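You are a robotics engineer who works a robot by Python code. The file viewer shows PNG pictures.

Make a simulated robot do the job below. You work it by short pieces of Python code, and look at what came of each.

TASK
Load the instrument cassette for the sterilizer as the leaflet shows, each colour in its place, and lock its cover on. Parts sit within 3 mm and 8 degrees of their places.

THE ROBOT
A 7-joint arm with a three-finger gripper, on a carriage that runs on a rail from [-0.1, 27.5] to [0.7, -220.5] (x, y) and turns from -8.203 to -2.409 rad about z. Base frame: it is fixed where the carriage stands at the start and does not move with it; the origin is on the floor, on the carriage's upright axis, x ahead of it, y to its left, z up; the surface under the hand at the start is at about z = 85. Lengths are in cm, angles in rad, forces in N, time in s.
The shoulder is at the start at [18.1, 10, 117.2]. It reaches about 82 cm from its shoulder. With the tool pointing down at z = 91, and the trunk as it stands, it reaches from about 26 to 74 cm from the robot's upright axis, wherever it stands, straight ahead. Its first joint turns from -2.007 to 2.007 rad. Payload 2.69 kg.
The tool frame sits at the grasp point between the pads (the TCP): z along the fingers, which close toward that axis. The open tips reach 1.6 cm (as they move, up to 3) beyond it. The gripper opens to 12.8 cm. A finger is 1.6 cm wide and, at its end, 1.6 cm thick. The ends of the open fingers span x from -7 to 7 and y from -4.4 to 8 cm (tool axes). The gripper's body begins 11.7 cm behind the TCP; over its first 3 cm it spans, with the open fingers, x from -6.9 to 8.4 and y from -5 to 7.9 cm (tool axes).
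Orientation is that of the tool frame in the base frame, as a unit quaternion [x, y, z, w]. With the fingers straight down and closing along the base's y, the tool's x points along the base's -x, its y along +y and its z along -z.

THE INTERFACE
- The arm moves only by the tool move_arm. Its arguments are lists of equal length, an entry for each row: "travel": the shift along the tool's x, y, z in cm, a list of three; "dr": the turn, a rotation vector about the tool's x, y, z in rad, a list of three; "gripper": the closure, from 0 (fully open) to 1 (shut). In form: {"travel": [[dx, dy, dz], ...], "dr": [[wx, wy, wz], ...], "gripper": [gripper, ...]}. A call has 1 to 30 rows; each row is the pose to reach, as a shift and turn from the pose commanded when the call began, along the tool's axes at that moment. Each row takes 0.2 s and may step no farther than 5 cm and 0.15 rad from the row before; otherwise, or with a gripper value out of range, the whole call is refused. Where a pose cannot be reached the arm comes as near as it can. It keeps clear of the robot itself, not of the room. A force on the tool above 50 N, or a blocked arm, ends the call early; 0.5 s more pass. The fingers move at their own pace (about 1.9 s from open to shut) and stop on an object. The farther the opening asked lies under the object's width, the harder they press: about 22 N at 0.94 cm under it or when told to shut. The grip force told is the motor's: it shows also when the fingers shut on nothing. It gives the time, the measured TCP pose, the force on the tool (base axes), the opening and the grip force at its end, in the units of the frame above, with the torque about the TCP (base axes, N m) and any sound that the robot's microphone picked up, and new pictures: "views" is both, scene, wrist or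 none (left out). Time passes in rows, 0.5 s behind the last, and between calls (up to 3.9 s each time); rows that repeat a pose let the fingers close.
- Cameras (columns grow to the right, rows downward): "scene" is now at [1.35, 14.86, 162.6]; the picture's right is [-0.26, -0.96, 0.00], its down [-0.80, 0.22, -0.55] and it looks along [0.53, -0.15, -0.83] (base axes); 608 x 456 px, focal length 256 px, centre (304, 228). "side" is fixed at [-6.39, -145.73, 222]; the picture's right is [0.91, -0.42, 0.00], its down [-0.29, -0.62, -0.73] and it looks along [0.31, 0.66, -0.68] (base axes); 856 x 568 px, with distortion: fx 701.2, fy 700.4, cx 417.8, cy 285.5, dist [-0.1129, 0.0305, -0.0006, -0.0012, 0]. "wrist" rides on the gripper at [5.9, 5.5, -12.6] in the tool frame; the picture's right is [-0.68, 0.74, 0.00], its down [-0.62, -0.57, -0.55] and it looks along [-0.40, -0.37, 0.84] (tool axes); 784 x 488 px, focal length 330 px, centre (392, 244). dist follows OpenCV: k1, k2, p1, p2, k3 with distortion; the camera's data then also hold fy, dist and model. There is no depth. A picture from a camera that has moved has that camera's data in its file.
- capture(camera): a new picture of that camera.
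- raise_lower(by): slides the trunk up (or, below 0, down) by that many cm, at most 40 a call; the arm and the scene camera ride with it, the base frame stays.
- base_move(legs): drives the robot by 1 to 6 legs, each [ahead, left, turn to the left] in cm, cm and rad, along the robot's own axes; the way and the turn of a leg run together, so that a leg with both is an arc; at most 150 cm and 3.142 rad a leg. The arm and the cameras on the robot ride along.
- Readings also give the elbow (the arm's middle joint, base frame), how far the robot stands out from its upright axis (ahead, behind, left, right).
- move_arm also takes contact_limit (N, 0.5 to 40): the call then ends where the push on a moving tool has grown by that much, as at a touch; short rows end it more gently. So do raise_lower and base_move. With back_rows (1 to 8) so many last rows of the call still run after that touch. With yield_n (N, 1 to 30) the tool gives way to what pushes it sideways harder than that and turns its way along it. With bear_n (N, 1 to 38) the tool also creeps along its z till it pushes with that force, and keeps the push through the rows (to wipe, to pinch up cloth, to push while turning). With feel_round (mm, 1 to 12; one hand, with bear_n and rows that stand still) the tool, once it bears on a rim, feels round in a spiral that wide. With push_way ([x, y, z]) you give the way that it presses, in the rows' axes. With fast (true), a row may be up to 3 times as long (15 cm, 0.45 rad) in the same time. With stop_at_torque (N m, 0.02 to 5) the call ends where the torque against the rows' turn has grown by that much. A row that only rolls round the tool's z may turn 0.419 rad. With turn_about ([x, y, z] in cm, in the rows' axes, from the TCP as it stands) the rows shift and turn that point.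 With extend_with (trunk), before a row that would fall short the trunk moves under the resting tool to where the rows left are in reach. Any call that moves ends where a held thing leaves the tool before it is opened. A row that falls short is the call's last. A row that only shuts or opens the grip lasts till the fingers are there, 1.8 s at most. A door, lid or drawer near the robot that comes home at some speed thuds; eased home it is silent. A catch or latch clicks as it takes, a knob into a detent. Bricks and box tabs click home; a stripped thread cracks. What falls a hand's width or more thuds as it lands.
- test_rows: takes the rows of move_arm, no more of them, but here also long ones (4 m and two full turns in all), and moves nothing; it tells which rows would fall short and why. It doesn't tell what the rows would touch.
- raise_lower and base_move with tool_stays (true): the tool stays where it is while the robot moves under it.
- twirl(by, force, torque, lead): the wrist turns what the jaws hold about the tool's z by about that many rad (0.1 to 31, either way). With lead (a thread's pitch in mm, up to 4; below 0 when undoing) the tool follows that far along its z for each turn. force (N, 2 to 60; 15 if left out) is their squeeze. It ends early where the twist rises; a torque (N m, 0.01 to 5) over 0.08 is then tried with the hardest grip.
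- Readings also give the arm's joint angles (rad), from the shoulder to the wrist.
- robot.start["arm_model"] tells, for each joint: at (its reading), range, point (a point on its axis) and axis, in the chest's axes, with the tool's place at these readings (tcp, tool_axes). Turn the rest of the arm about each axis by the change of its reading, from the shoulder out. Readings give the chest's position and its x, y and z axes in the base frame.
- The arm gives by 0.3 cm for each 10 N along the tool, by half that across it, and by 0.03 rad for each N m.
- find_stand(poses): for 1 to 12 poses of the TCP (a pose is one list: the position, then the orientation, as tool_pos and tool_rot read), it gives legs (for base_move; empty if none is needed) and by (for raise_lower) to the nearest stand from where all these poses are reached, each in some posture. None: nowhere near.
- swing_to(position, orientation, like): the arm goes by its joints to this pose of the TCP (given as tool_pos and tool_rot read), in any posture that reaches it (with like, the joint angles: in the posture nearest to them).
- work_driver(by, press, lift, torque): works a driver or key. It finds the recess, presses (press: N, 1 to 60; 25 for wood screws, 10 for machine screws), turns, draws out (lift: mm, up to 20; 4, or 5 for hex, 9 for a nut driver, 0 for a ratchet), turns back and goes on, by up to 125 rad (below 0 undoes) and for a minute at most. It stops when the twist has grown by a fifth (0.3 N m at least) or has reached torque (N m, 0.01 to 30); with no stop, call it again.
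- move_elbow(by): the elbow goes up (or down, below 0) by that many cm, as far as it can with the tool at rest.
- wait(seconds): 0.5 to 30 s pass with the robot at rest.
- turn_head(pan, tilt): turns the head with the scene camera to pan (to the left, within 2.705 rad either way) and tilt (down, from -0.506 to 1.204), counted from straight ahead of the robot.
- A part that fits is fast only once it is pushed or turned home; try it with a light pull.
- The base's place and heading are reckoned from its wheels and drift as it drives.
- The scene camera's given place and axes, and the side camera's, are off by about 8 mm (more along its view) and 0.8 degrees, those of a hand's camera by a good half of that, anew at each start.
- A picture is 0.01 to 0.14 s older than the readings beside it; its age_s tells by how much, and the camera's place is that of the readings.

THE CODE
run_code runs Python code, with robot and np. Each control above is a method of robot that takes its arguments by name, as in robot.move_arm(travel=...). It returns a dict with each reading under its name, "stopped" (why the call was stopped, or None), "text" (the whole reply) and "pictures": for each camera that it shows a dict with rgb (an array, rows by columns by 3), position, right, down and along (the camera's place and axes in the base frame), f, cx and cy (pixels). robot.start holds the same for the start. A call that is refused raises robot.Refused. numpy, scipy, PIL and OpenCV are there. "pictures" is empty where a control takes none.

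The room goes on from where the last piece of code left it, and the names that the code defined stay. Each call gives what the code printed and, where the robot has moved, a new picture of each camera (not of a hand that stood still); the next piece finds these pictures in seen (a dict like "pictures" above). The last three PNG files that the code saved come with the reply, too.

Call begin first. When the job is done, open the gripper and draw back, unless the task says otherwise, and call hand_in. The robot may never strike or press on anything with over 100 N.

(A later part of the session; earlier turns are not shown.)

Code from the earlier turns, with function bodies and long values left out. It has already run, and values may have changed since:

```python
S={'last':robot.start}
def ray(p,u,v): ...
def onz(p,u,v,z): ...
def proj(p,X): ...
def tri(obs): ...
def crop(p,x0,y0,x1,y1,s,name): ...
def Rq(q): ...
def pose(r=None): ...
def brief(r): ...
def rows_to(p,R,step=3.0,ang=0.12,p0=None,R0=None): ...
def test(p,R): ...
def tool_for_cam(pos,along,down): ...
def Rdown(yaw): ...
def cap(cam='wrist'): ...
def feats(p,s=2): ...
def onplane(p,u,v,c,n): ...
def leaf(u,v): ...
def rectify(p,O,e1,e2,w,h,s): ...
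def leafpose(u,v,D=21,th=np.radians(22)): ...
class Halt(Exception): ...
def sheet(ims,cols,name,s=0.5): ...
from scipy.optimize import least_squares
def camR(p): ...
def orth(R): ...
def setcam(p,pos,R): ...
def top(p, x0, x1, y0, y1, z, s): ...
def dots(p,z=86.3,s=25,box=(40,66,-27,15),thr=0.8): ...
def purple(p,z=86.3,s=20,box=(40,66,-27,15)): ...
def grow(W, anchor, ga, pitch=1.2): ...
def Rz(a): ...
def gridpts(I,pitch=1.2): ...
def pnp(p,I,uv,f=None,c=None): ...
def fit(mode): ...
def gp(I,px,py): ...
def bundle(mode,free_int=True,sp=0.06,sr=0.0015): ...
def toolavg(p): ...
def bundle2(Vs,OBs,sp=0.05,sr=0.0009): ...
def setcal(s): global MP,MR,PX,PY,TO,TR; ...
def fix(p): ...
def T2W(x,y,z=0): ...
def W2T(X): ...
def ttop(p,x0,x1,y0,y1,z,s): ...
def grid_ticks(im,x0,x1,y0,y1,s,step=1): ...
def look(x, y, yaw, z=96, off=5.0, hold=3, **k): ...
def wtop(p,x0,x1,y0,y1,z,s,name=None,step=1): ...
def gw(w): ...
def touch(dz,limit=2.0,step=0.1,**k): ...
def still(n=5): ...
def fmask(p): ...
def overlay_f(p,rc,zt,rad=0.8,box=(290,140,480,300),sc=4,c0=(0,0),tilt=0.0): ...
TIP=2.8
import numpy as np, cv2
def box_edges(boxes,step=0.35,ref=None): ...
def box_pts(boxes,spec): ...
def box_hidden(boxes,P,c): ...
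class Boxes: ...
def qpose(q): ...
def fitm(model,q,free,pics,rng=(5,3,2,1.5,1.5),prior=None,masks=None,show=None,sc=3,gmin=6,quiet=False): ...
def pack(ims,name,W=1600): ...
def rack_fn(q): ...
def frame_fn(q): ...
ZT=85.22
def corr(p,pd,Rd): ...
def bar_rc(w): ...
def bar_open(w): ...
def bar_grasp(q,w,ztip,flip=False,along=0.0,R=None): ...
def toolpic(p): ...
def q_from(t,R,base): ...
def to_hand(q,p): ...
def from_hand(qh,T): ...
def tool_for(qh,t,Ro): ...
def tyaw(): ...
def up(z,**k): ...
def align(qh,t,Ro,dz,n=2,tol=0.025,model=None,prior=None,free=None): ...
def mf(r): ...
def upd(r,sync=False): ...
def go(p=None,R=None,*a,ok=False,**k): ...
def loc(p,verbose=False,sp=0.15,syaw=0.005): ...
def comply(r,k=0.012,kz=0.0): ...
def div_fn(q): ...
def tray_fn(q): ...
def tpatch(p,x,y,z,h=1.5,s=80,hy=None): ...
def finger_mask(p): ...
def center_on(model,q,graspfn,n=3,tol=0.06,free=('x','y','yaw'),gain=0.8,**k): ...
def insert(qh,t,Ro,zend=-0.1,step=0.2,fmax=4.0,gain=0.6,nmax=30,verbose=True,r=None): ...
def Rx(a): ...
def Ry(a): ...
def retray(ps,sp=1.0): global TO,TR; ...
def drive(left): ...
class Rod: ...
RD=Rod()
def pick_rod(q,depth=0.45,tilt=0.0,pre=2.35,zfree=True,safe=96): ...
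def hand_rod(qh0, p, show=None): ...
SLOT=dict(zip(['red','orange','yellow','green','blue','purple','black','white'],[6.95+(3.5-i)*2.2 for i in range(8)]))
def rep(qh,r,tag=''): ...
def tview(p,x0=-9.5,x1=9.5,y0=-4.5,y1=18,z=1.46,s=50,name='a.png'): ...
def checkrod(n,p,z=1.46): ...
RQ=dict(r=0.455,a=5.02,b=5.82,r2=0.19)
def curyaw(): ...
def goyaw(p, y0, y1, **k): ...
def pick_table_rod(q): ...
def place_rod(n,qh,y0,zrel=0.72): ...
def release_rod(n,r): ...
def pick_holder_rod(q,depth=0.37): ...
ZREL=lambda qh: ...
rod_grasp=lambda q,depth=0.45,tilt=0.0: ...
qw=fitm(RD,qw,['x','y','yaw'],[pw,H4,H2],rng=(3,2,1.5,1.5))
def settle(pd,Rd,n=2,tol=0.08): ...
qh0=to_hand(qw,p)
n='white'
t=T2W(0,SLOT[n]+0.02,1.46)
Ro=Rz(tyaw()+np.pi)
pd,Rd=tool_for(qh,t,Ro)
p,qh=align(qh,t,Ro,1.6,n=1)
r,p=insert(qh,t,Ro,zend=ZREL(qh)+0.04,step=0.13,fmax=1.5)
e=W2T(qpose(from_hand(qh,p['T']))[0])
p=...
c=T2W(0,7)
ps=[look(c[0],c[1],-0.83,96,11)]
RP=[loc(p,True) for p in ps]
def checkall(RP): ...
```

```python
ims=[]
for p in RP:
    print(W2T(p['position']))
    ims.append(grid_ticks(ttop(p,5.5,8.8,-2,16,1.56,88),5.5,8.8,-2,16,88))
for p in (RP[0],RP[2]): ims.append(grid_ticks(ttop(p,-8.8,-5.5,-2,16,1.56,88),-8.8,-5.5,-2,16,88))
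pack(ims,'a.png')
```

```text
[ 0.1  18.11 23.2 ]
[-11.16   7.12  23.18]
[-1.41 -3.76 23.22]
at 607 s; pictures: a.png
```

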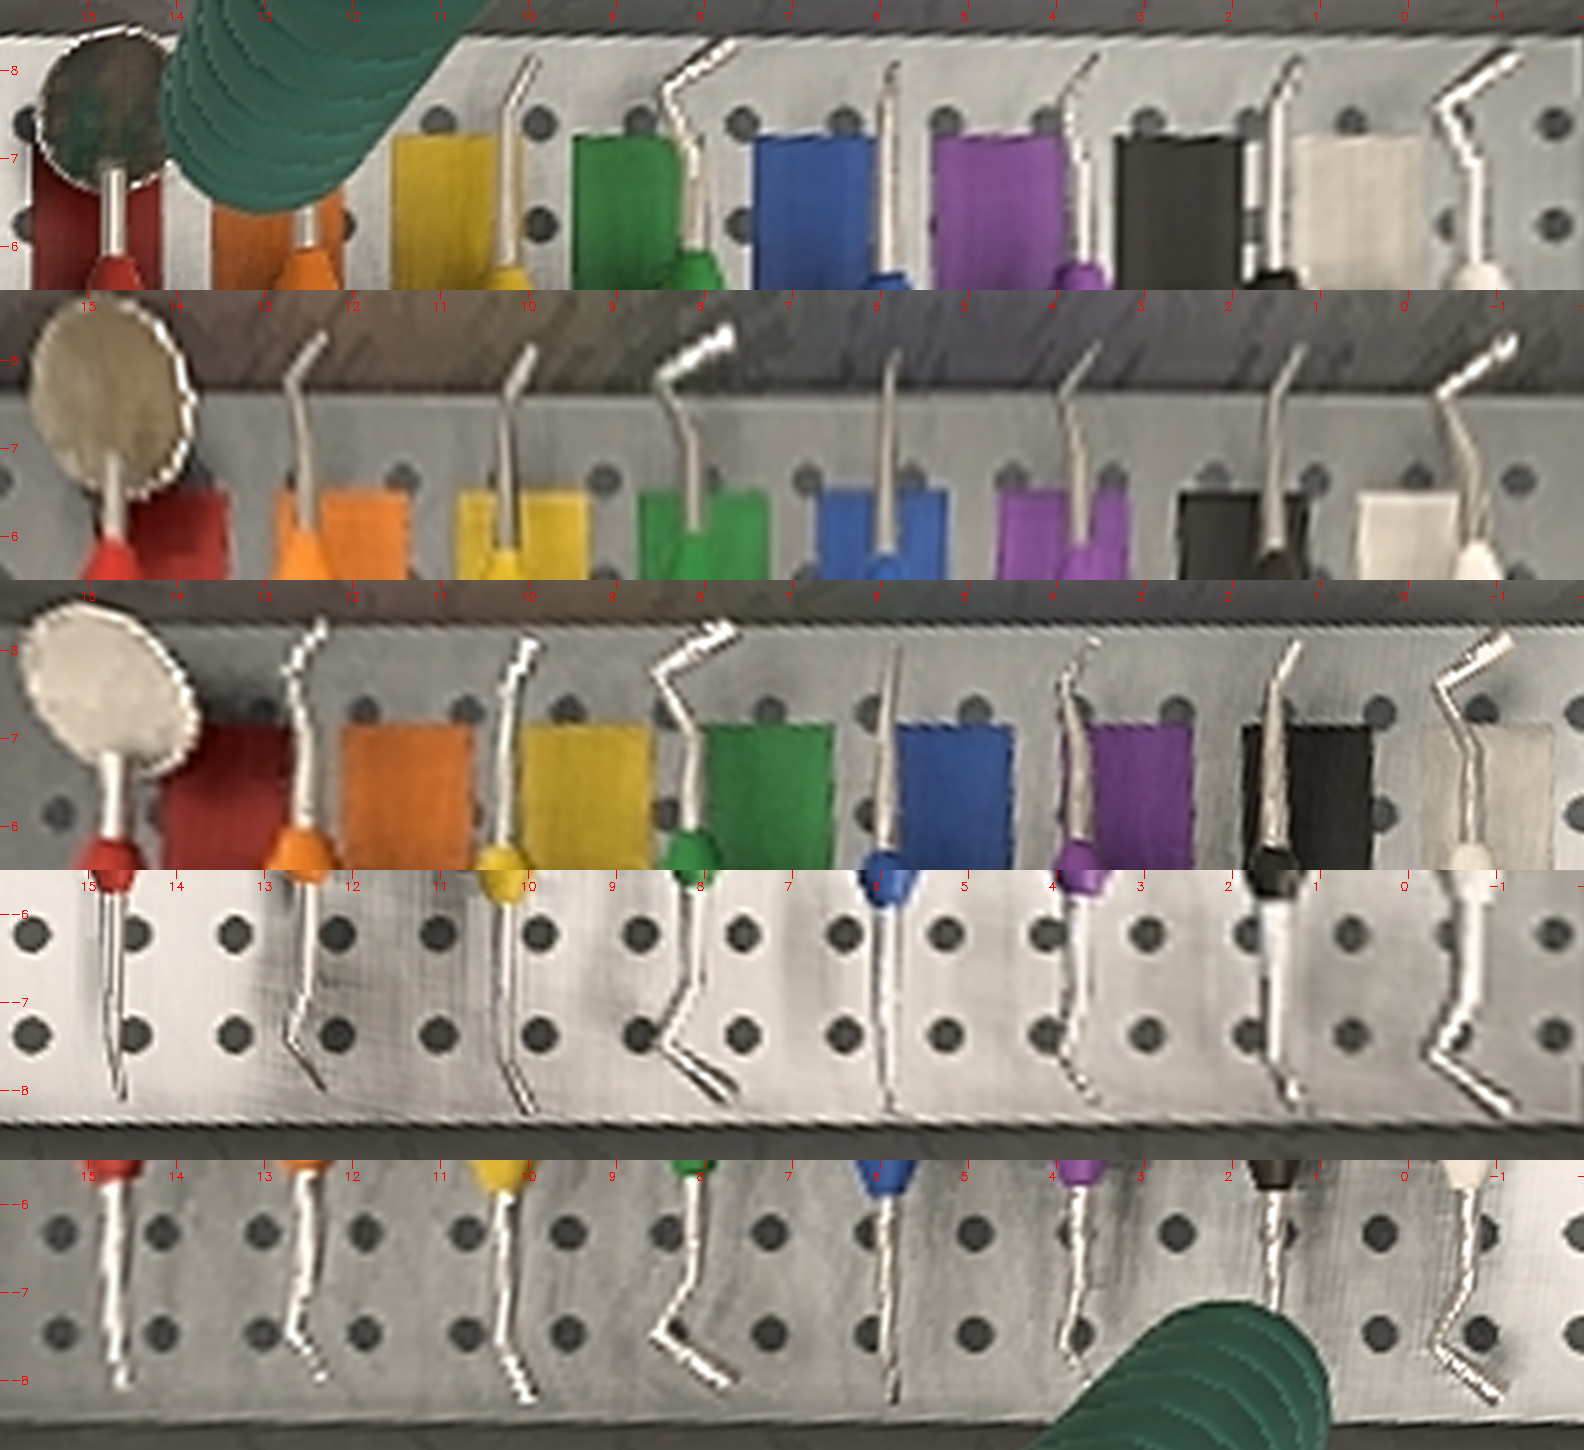

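```python
class Combo:
    def __init__(s,fn=None,circ=None,step=0.3,n=20): s.B=Boxes(fn,step) if fn else None; s.circ=circ; s.n=n
    def pts(s,q,c,vis=False):
        P=[];Tn=[];V_=[]
        if s.B:
            o=s.B.pts(q,c,vis); P.append(o[0]);Tn.append(o[1]); V_+= [o[2]] if vis else []
        a=np.arange(s.n)*2*np.pi/s.n
        for (x,y,z,r) in s.circ(q):
            X=np.c_[x+r*np.cos(a),y+r*np.sin(a),np.full(s.n,z)]; P.append(X); Tn.append(np.c_[-np.sin(a),np.cos(a),0*a])
            if vis: V_.append(~box_hidden(s.B.fn(q),X+[0,0,.02],c) if s.B else np.ones(s.n,bool))
        return (np.vstack(P),np.vstack(Tn),np.concatenate(V_)) if vis else (np.vstack(P),np.vstack(Tn))
def bar_fn(q): return [([-q['L']/2,-q['w']/2,0],[q['L']/2,q['w']/2,q['h']]),([-q['HL']/2,-q['hw']/2,q['h']],[q['HL']/2,q['hw']/2,q['H']])]
BAR=Combo(bar_fn,lambda q:[(s*q['hx'],0,q['h'],q['hr']) for s in(-1,1)])
go([52,-25,97],Rdown(1.0),quiet=True)
E1=look(53,-41,2.3,95,7); E2_=look(53,-41,0.74,96,12); E3=look(53,-41,-0.83,95,7)
bq=dict(x=53.2,y=-40.8,z=ZT,yaw=-0.19,L=20.8,w=1.45,h=0.45,HL=6.0,hw=1.15,H=1.5,hx=9.65,hr=0.33)
bq=fitm(BAR,bq,['x','y','yaw'],[E1,E2_,E3],rng=(8,5,3))
bq=fitm(BAR,bq,['x','y','yaw','L','w','h','HL','hw','H','hx','hr'],[E1,E2_,E3],show='a.png',rng=(3,2,1.5,1.5))
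```

```text
{'x': 53.25, 'y': -41.2, 'yaw': -0.1882} n [256, 338, 243] med 0.78
{'x': 53.25, 'y': -41.19, 'yaw': -0.1876, 'L': 20.64, 'w': 1.38, 'h': 0.33, 'HL': 5.81, 'hw': 1.14, 'H': 1.24, 'hx': 9.65, 'hr': 0.34} n [256, 338, 249] med 0.26
at 619 s; pictures: scene, wrist, side, a.png
```

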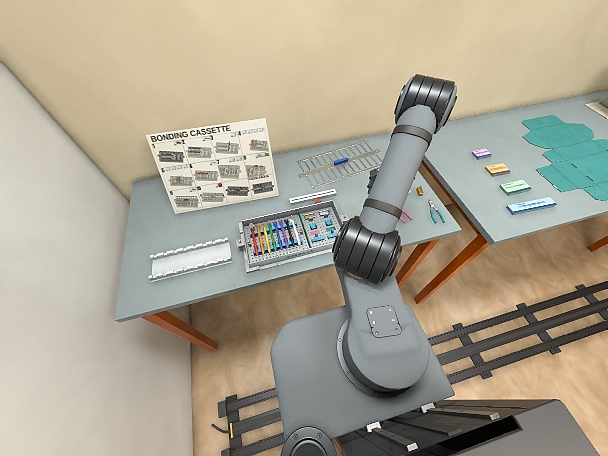

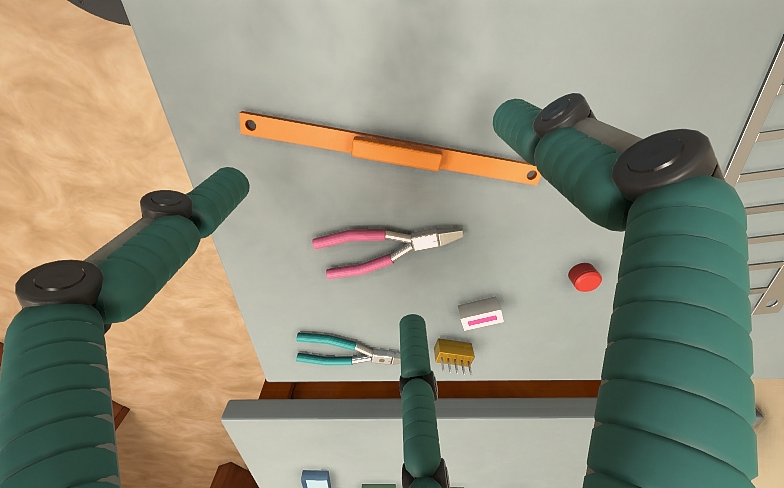

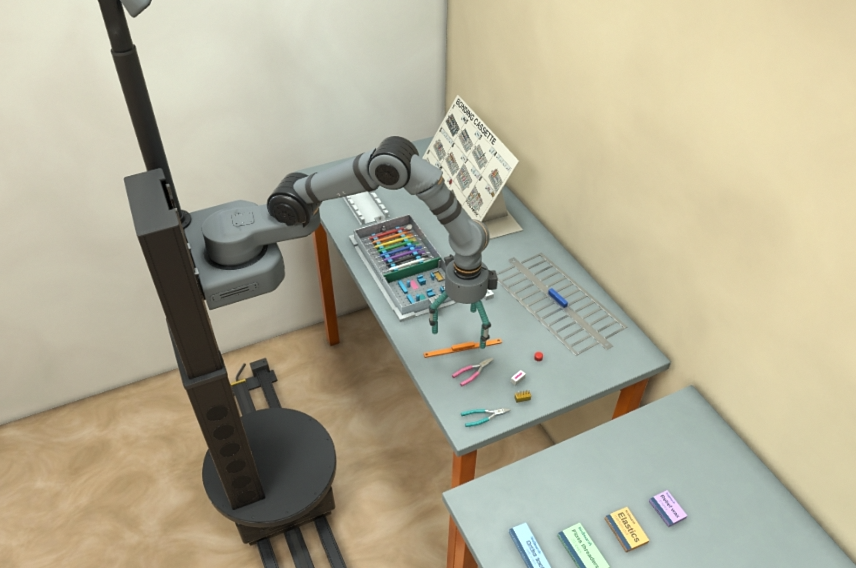

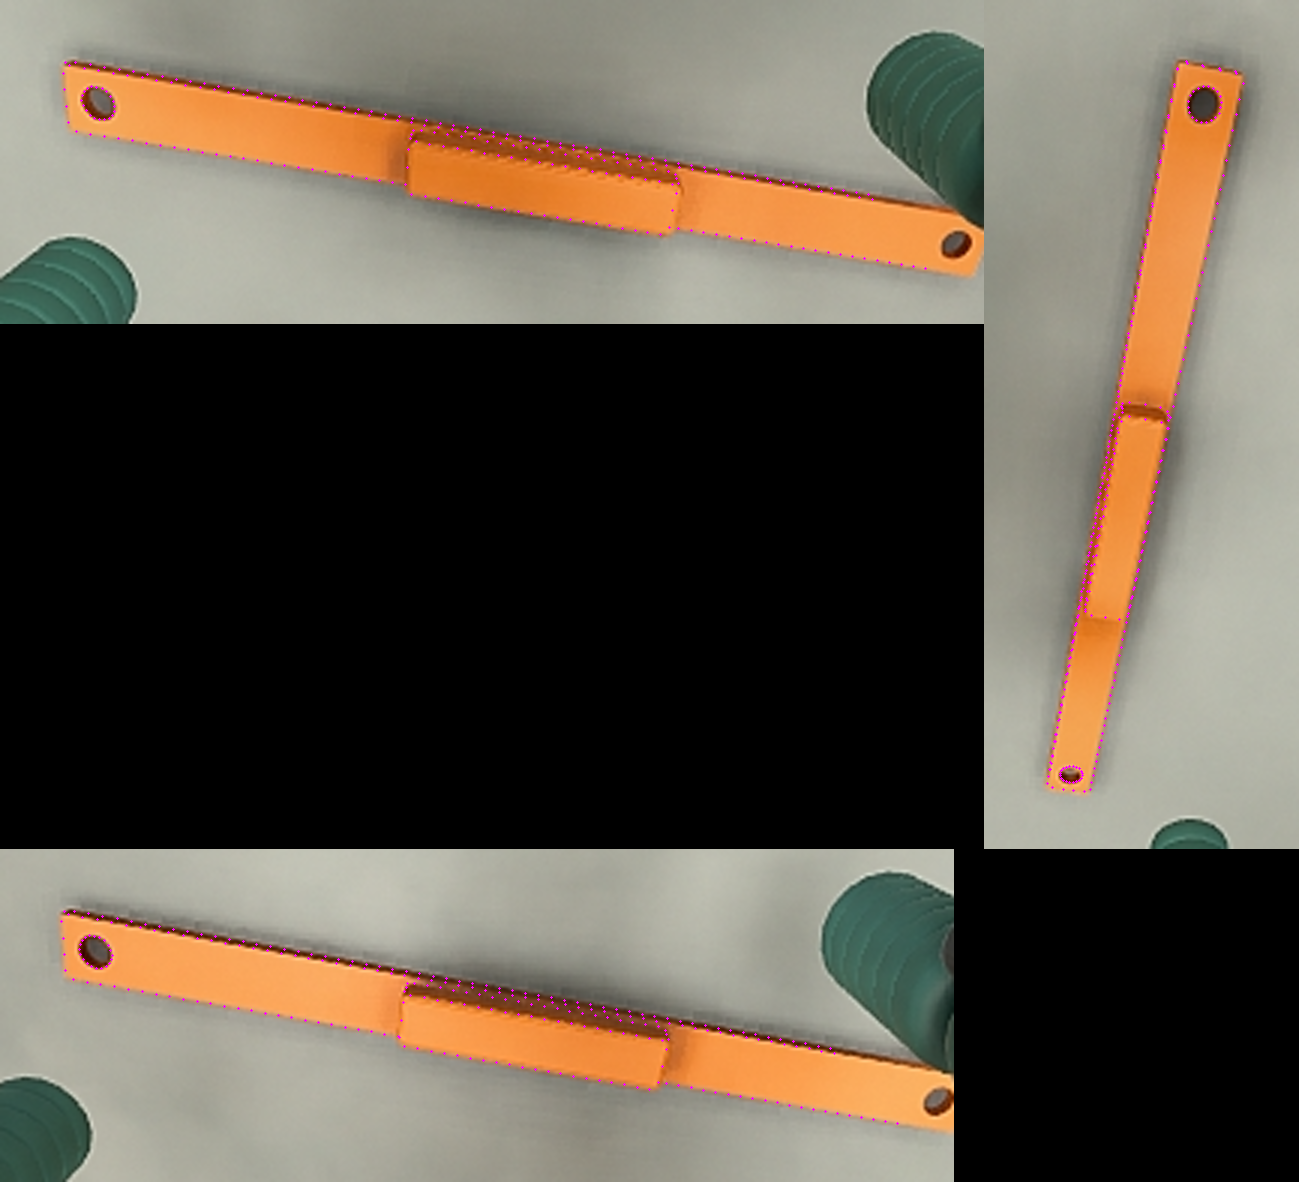

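```python
ZT=85.19
def side_grasp(q,w,ztip,k=-np.pi/3,along=0.0):
    Ro=Rz(q['yaw']); c=np.array([q['x'],q['y'],0])+along*Ro[:,0]+Ro[:,1]*bar_rc(w)/4; c[2]=ztip+TIP
    return c,Ro@Rdown(k)
def hand_side(model,qh0,p,w,show=None,free=('u','dz','pt'),rng=(4,3,2,1.5,1.5)):
    yaw=np.round(qh0['yaw']/(np.pi/3))*np.pi/3; d=Rz(yaw)[:,0]
    class M:
        def pts(s,q,c,vis=False):
            Rr=Rz(q['dy'])@Ry(q['pt'])@Rx(q['rl']); off=np.array([q['u'],q['v'],q['dz']]); o=model.pts(q,(c-off)@Rr,vis)
            return (o[0]@Rr.T+off,o[1]@Rr.T)+tuple(o[2:])
    c=qpose(qh0)[0]
    f=fitm(M(),dict(qh0,x=0,y=0,z=0,pitch=0,roll=0,yaw=yaw,u=c@d,v=-bar_rc(w)/4,dz=c[2],pt=0,rl=0,dy=0),list(free),[toolpic(p)],rng=rng,show=show,prior=dict(pt=0.05,rl=0.05,dy=0.02))
    t=Rz(yaw)@np.array([f['u'],f['v'],f['dz']]); print('   pitch %.4f'%f['pt'])
    return dict(qh0,x=t[0],y=t[1],z=t[2],yaw=yaw+f['dy'],pitch=f['pt'],roll=f['rl'])
bq=dict(bq,z=ZT,h=0.36,H=1.27)
pg,Rg=side_grasp(bq,1.2,ZT+0.42)
go(pg+[0,0,5],Rg,quiet=True); go(pg+[0,0,2],g=gw(3.1),hold=3,quiet=True)
p,bq=center_on(BAR,bq,lambda q:side_grasp(q,1.2,ZT+0.42+1.3),n=2)
go(S['cp']+[0,0,-1.3],step=0.3,contact_limit=3,hold=2,quiet=True)
p,bq=center_on(BAR,bq,lambda q:side_grasp(q,1.2,ZT+0.45)); qh0=to_hand(bq,p); print(qpose(qh0)[0])
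go(g=gw(2.5),hold=1,quiet=True); r=go(g=gw(1.25),hold=4)
go(S['cp']+[0,0,3.0],step=0.4,hold=2)
wb=1.5*(r['gripper_width']/2+0.8)-1.6; print('width',wb)
p=fix(cap()); qh=hand_side(BAR,qh0,p,1.2,'a.png'); qh_=hand_side(BAR,qh0,p,1.2,None,('u','dz','pt','v','dy'))
```

```text
centre err [ 0.19 -0.13 -0.67] mrad [2.76 2.52 0.81]
centre err [-0.03  0.05 -0.13] mrad [3.6  2.52 0.86]
centre err [-0.    0.02 -0.09] mrad [2.74 2.7  0.64]
centre err [-0.04  0.04 -0.04] mrad [2.95 3.11 0.68]
[ 0.35 -0.26 -3.29]
t 627.7 pos [ 53.53 -40.74  88.39] rv [ 0.58  0.82 -0.    0.  ] F [0.8, -1.3, 0.1] T [-0.01, 0.03, 0.02] w 2.03 ff 16.0 stop None
t 629.8 pos [ 53.42 -40.79  91.39] rv [ 0.58  0.82 -0.    0.  ] F [0.3, 0.0, -0.8] T [0.01, -0.01, 0.01] w 2.03 ff 16.9 stop None
width 1.1225
{'u': -0.04, 'dz': -3.29, 'pt': 0.0} n [207] med 0.24
   pitch 0.0048
{'u': -0.09, 'dz': -3.19, 'pt': 0.0, 'v': -0.41, 'dy': 0.0} n [208] med 0.23
   pitch 0.0024
at 630 s; pictures: scene, wrist, side, a.png
```

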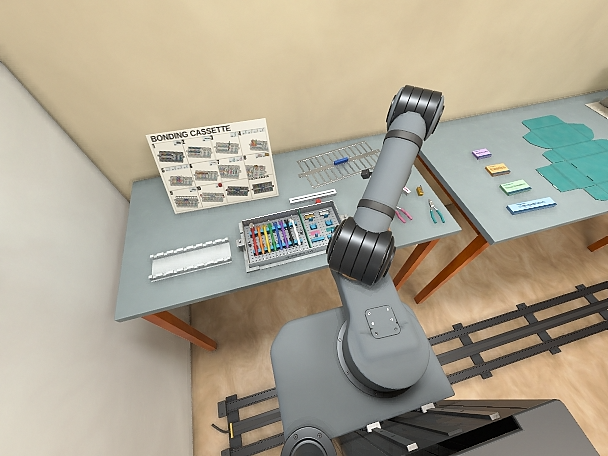

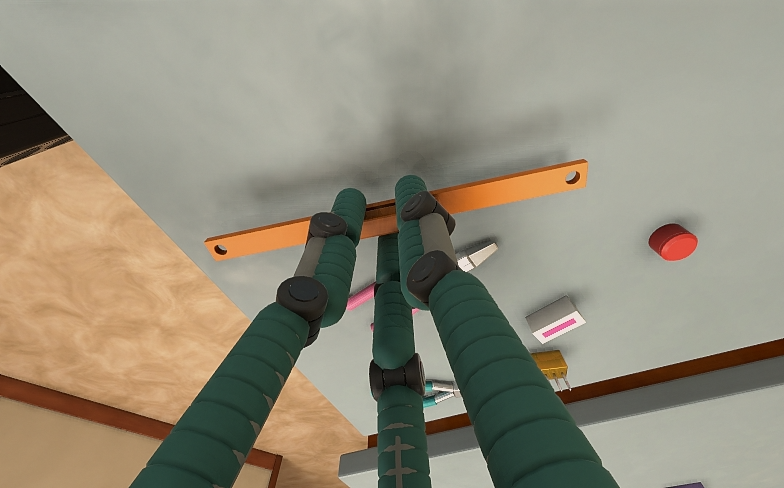

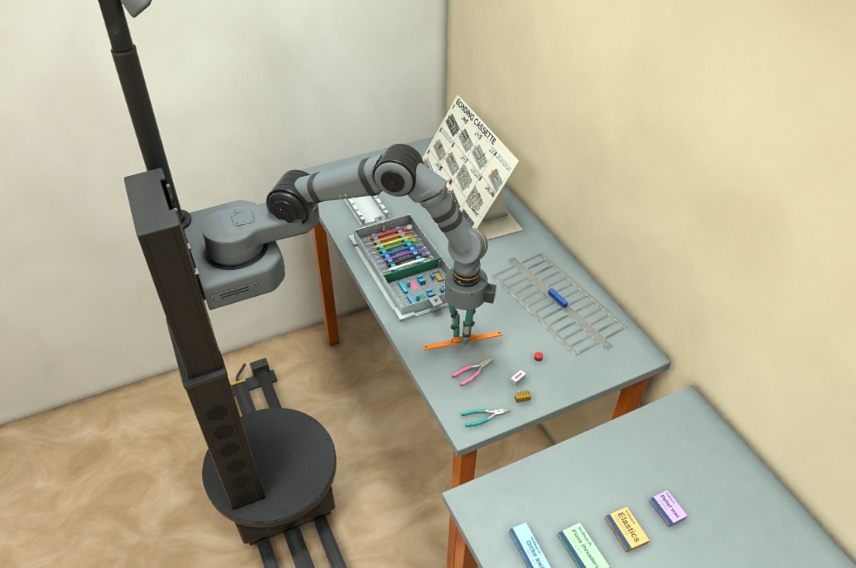

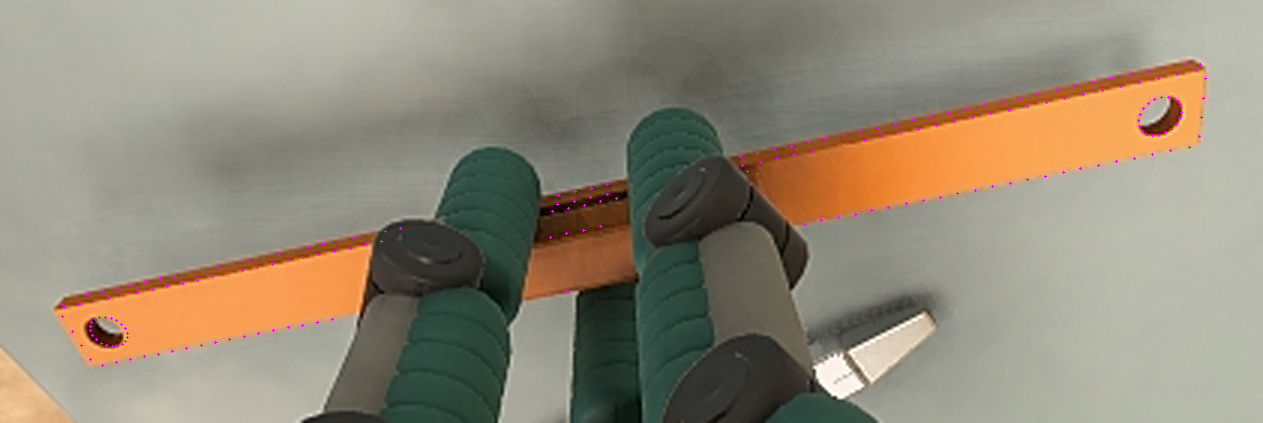

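```python
BAR=Combo(bar_fn,lambda q:[(s*q['hx'],0,q['h'],q['hr']) for s in(-1,1)],step=0.5,n=48)
qh=hand_side(BAR,qh_,p,1.1,None,('u','dz','pt','dy'),rng=(2,1.5,1.5))
up(96.5,step=1.5)
t=T2W(0,6.96,2.1); Ro=Rz(tyaw()+np.pi/2); pd,Rd=tool_for(qh,t,Ro)
go(np.r_[pd[:2],96.5],Rd,quiet=True)
go(pd+[0,0,2.3],step=1.0,hold=2,quiet=True)
p,qh=align(qh,t,Ro,2.1,n=1)
go(S['cp']+[0,0,-0.7],step=0.3,contact_limit=3,hold=2,quiet=True)
p,qh=align(qh,t,Ro,1.25,n=2)
def marks(p,pts,box,sc):
    x0,y0,x1,y1=box; im=cv2.resize(p['rgb'][y0:y1,x0:x1],None,fx=sc,fy=sc,interpolation=cv2.INTER_CUBIC)
    for X,col in pts:
        for v in np.atleast_2d((proj(p,X)-[x0,y0]+.5)*sc-.5): cv2.circle(im,(int(round(v[0])),int(round(v[1]))),1,col,-1)
    return im
def ring(c,r,n=24): a=np.arange(n)*2*np.pi/n; return np.asarray(c)+np.c_[r*np.cos(a),r*np.sin(a),0*a]
def showholes(p,qh,hx,h,hr,pins,sc=12,half=30):
    q=from_hand(qh,p['T']); o,R=qpose(q); ims=[]
    for s in (-1,1):
        c=o+R@[s*hx,0,h]; u=proj(p,c).round().astype(int)
        ims.append(marks(p,[(ring(c,hr),(255,0,255))]+[(ring(T2W(*pp[:3]),pp[3]),(0,255,0)) for pp in pins],(max(0,u[0]-half),max(0,u[1]-half),u[0]+half,u[1]+half),sc))
    pack(ims,'a.png')
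PINS=[(0,-2.7,3.0,0.15),(0,16.62,3.0,0.15),(0,-2.7,2.1,0.5),(0,16.62,2.1,0.5)]
showholes(p,qh,9.65,0.36,0.34,PINS)
```

```text
{'u': 0.04, 'dz': -3.25, 'pt': 0.03, 'dy': -0.01} n [194] med 0.20
   pitch 0.0262
align err [ 0.19  0.01 -0.09] mrad [1.75 0.36 3.08] dots 78
align err [-0.07 -0.03 -0.07] mrad [ 1.77 -0.11 -5.65] dots 77
align err [-0.06  0.03 -0.2 ] mrad [ 1.87  0.21 -5.58] dots 73
align err [0.04 0.   0.01] mrad [ 1.61 -0.41  3.05] dots 71
align err [-0.08 -0.07  0.02] mrad [ 1.61 -0.    3.01] dots 68
at 640 s; pictures: scene, wrist, side, a.png
```

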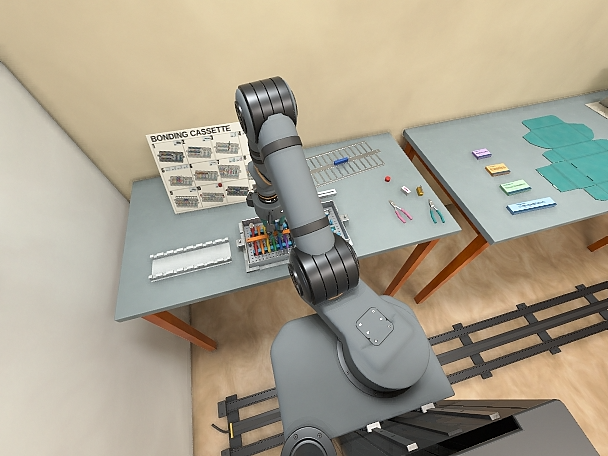

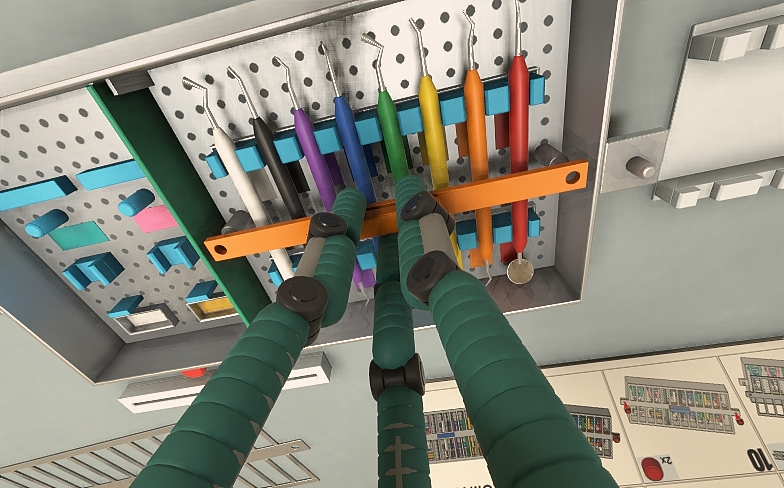

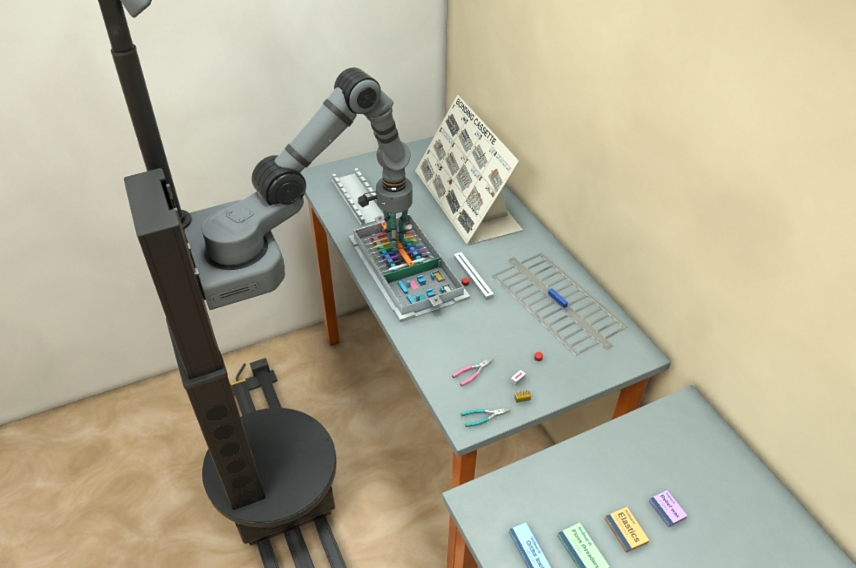

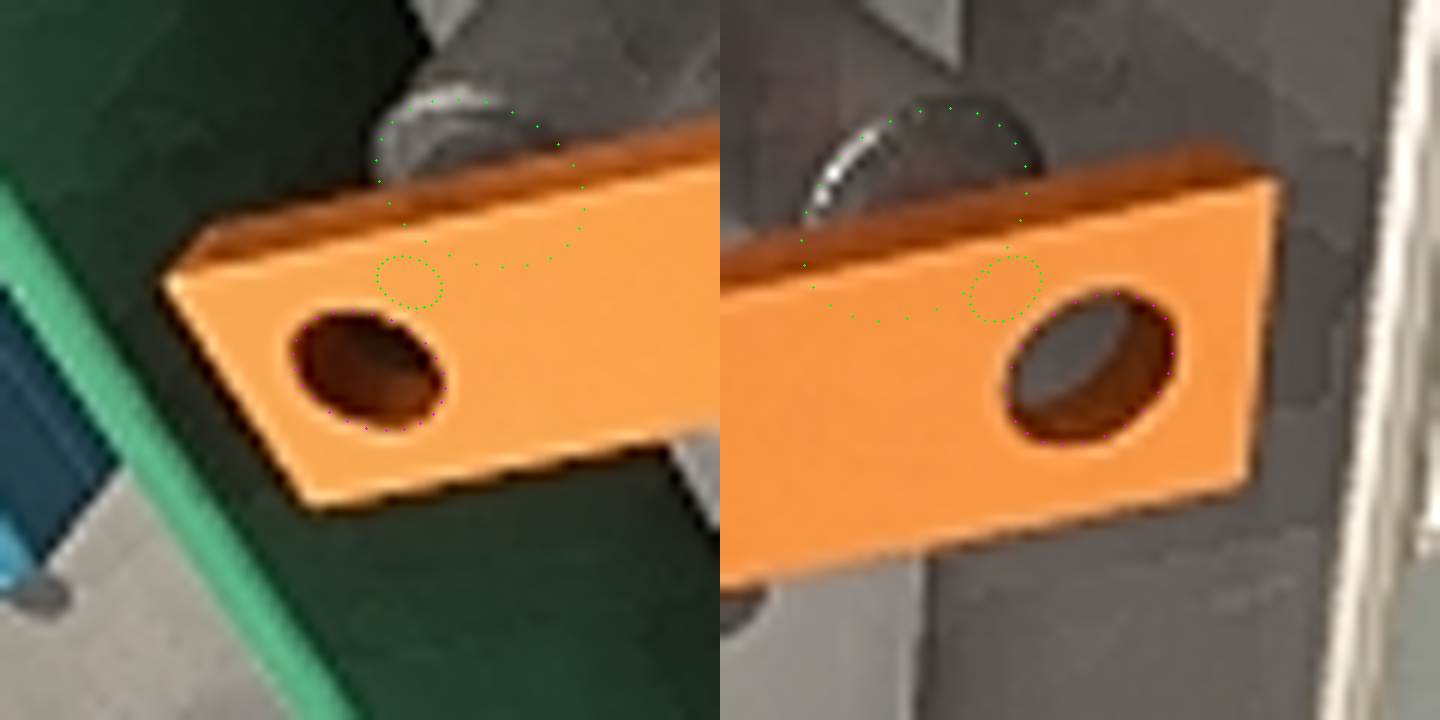

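```python
tp=toolpic(p); o,R=qpose(qh); meas=proj(tp,np.array([o+R@[s*9.65,0,0.36] for s in(-1,1)])); print(meas)
def solve(fr,hx=9.65):
    def pts(x):
        d=dict(u=0,v=-0.45,dz=-3.25,pt=0,dy=0,hx=hx); d.update(zip(fr,x))
        Rr=Rz(np.pi/3)@Rz(d['dy'])@Ry(d['pt']); off=Rz(np.pi/3)@np.array([d['u'],d['v'],d['dz']])
        return (proj(tp,np.array([off+Rr@[s*d['hx'],0,0.36] for s in(-1,1)]))-meas).ravel()
    s=least_squares(pts,[dict(u=0,v=-.45,dz=-3.25,pt=0,dy=0,hx=9.65)[k] for k in fr]); print(fr,s.x.round(4).tolist(),s.fun)
for fr in (['u','dz'],['u','v','dz'],['u','dz','pt'],['u','dz','dy'],['u','v','dz','pt'],['u','dz','pt','hx'],['u','dz','dy','hx']): solve(fr)
```

```text
[[220.29 249.47]
 [572.34 177.36]]
['u', 'dz'] [-0.0958, -3.2248] [ 0.34 -0.2  -0.14  0.74]
['u', 'v', 'dz'] [-0.0965, -0.4206, -3.2048] [-0.08 -0.41  0.07  0.36]
['u', 'dz', 'pt'] [-0.0743, -3.2272, 0.0056] [ 0.32  0.24 -0.17  0.2 ]
['u', 'dz', 'dy'] [-0.1029, -3.2198, 0.0026] [ 0.41  0.22 -0.21  0.35]
['u', 'v', 'dz', 'pt'] [-0.0785, -0.4273, -3.2114, 0.0047] [ 0. -0.  0.  0.]
['u', 'dz', 'pt', 'hx'] [-0.0847, -3.2538, 0.0047, 9.6764] [-0.  0.  0.  0.]
['u', 'dz', 'dy', 'hx'] [-0.1111, -3.2537, 0.0025, 9.683] [ 0.  0.  0. -0.]
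at 640 s; pictures: none, as the robot has not moved
```

```python
tt=Rz(np.pi/3)@np.array([-0.085,-0.44,-3.23]); qh=dict(qh,x=tt[0],y=tt[1],z=tt[2],yaw=np.pi/3+0.001,pitch=0.003,roll=0)
p,qh=align(qh,t,Ro,1.3,n=2)
r,p=insert(qh,t,Ro,zend=-0.3,step=0.13,fmax=2.5)
showholes(p,qh,9.65,0.36,0.34,PINS)
```

```text
align err [-0.07  0.14  0.05] mrad [-21.63   0.1   -9.55] dots 69
align err [-0.05 -0.   -0.05] mrad [-4.04 -0.2  -3.07] dots 70
align err [0.07 0.03 0.05] mrad [-3.88 -0.05 -3.6 ] dots 71
 F [-0.04 -0.23 -0.36] T [-0.02, -0.03, 0.03] obj [0.01 6.92 3.24] ypr [ 4. -4.  0.] w 2.03 n 73
 F [-0.35  0.03 -0.27] T [-0.01, 0.02, 0.02] obj [0.02 7.   3.11] ypr [ 4. -4.  0.] w 2.03 n 67
 F [-0.27  0.05 -0.42] T [0.0, -0.01, 0.02] obj [0.01 7.   2.94] ypr [ 4. -4.  0.] w 2.03 n 67
 F [ 0.07  0.38 -0.42] T [0.01, 0.0, 0.01] obj [0.01 7.   2.84] ypr [ 4. -4.  0.] w 2.03 n 67
 F [0.04 1.2  0.04] T [0.05, 0.0, 0.03] obj [-0.    6.95  2.73] ypr [ 4. -5. -0.] w 2.03 n 66
 F [ 0.04  0.56 -0.37] T [0.0, 0.04, -0.03] obj [-0.02  6.95  2.62] ypr [4. 3. 2.] w 2.03 n 67
 F [-0.14  0.01 -0.34] T [0.01, 0.01, 0.03] obj [-0.01  6.95  2.51] ypr [4. 3. 2.] w 2.03 n 66
 F [ 0.23  0.12 -0.06] T [0.01, -0.03, 0.02] obj [-0.    6.95  2.4 ] ypr [-3.  3.  2.] w 2.03 n 64
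  >> heard: snap
 F [0.12 2.58 0.04] T [0.12, -0.07, 0.04] obj [-0.01  6.99  2.24] ypr [-3.  1. -1.] w 2.03 n 64
at 652 s; pictures: scene, wrist, side, a.png
```

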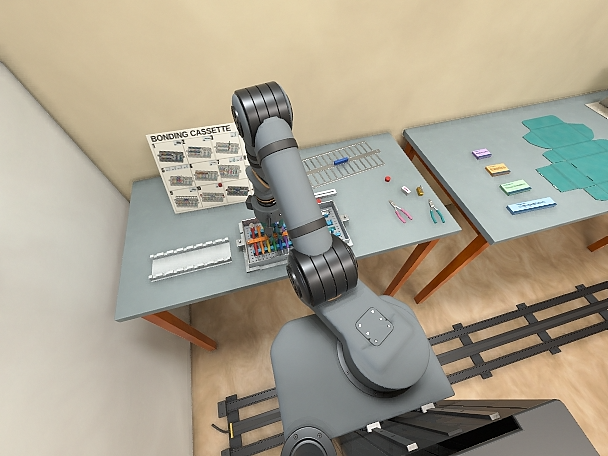

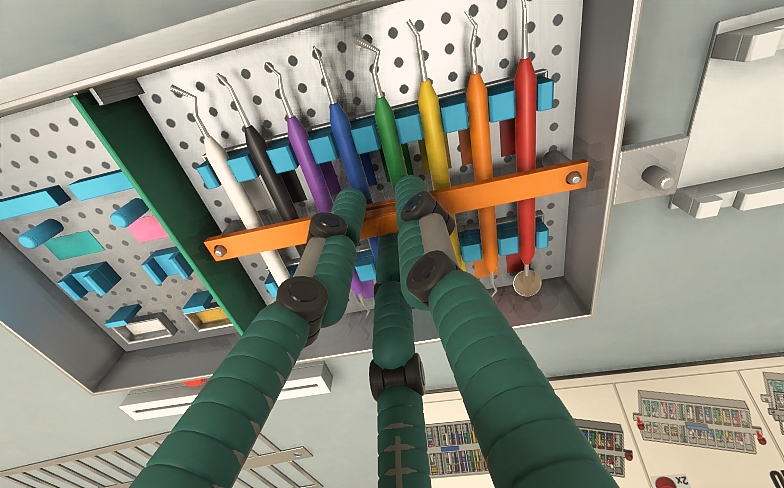

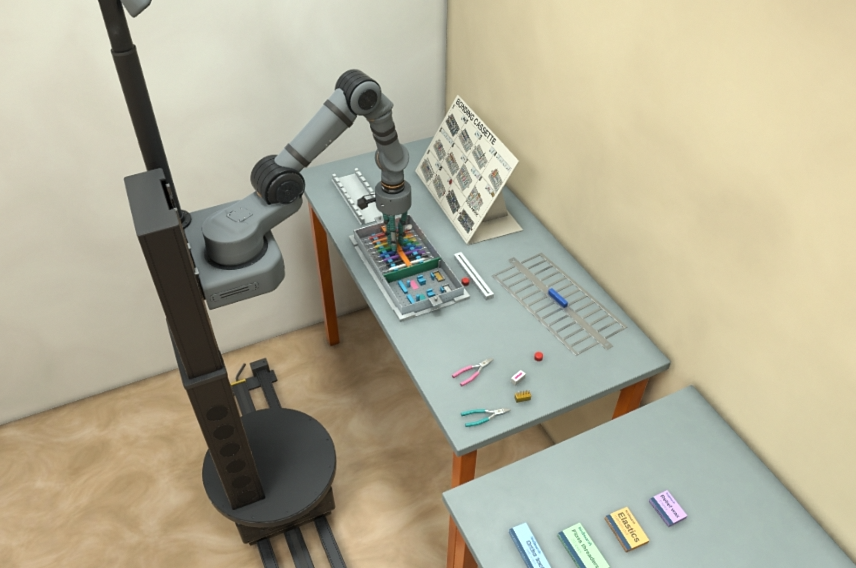

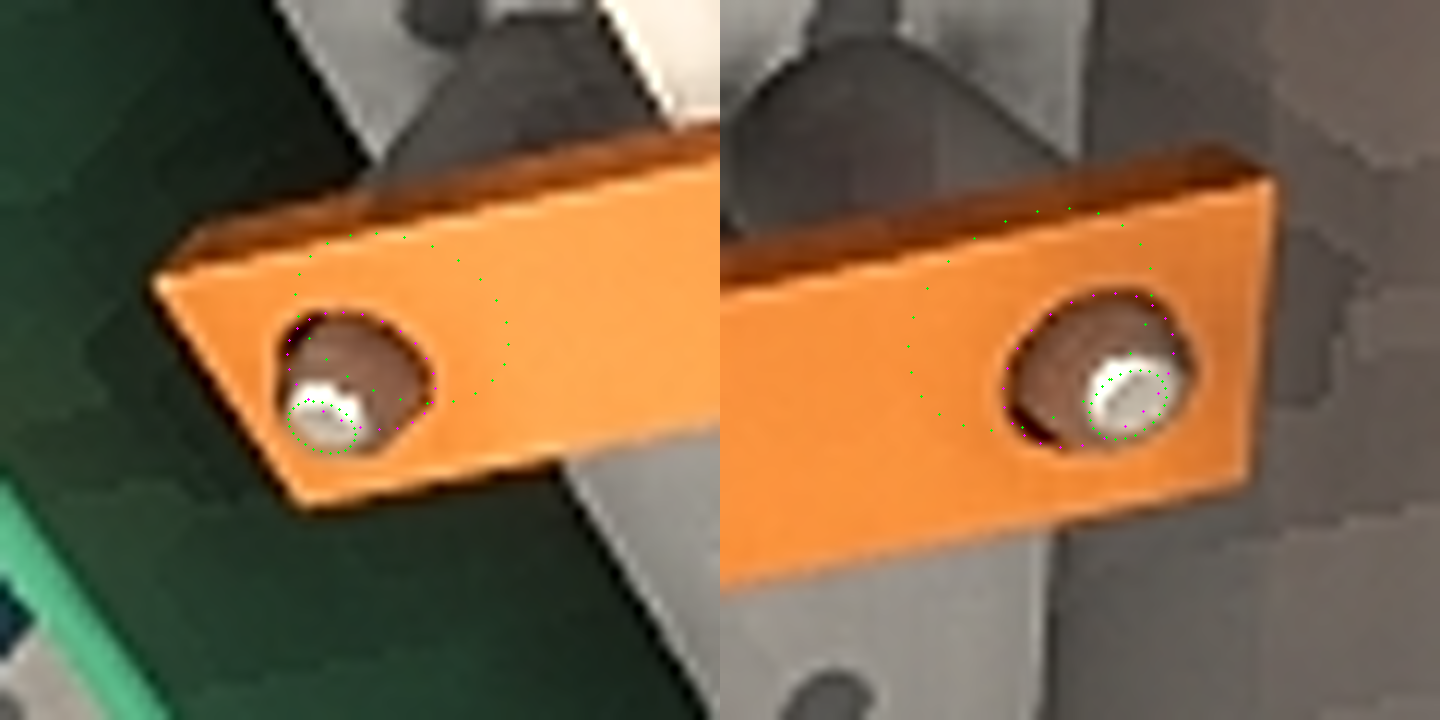

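```python
def confirm(qh,r,press=0.25,pull=0.13):
    a=S['cp']+comply(r)
    for dz in (-press,pull,0):
        r=go(a+[0,0,dz],step=0.1,hold=4,quiet=True); p=rep(qh,r,str(dz))
    return r
r=confirm(qh,r)
r=go(g=gw(3.0),hold=3); up(96,step=1.0)
go(g=0,quiet=True)
c=T2W(0,-11)
G1=loc(look(c[0],c[1],0.74,95,7),True); G2=loc(look(c[0],c[1],-0.83,95,6),True); G3=loc(look(c[0],c[1],-2.4,95,7),True)
pack([tview(p,-9,9,-18,-4,1.0,40,None) for p in (G1,G2,G3)],'a.png',1700)
```

```text
-0.25 F [-0.36  0.41  5.18] T [0.06, -0.05, 0.04] obj [-0.01  6.99  2.24] ypr [-4.  2. -2.] w 2.03 n 64
0.13 F [-0.5  -0.04 -2.97] T [0.06, -0.03, 0.05] obj [-0.01  6.99  2.25] ypr [-4.  2.  1.] w 2.03 n 64
0 F [0.1  2.41 0.3 ] T [0.09, 0.01, 0.03] obj [-0.01  6.99  2.25] ypr [-3.  1.  0.] w 2.03 n 64
t 658.0 pos [52.28  0.67 90.91] rv [-0.26  0.97  0.    0.  ] F [-0.1, 0.0, -1.0] T [0.0, 0.02, 0.04] w 2.95 ff 0.0 stop None
loc n 81 d [ 0.05 -0.03 -0.  ] [ 1.65 -0.44  0.42] rms 0.21
loc n 61 d [-0.02  0.04 -0.08] [ 0.08  0.04 -0.26] rms 0.15
loc n 67 d [-0.    0.02  0.01] [ 0.61 -0.61 -0.25] rms 0.14
at 671 s; pictures: scene, wrist, side, a.png
```

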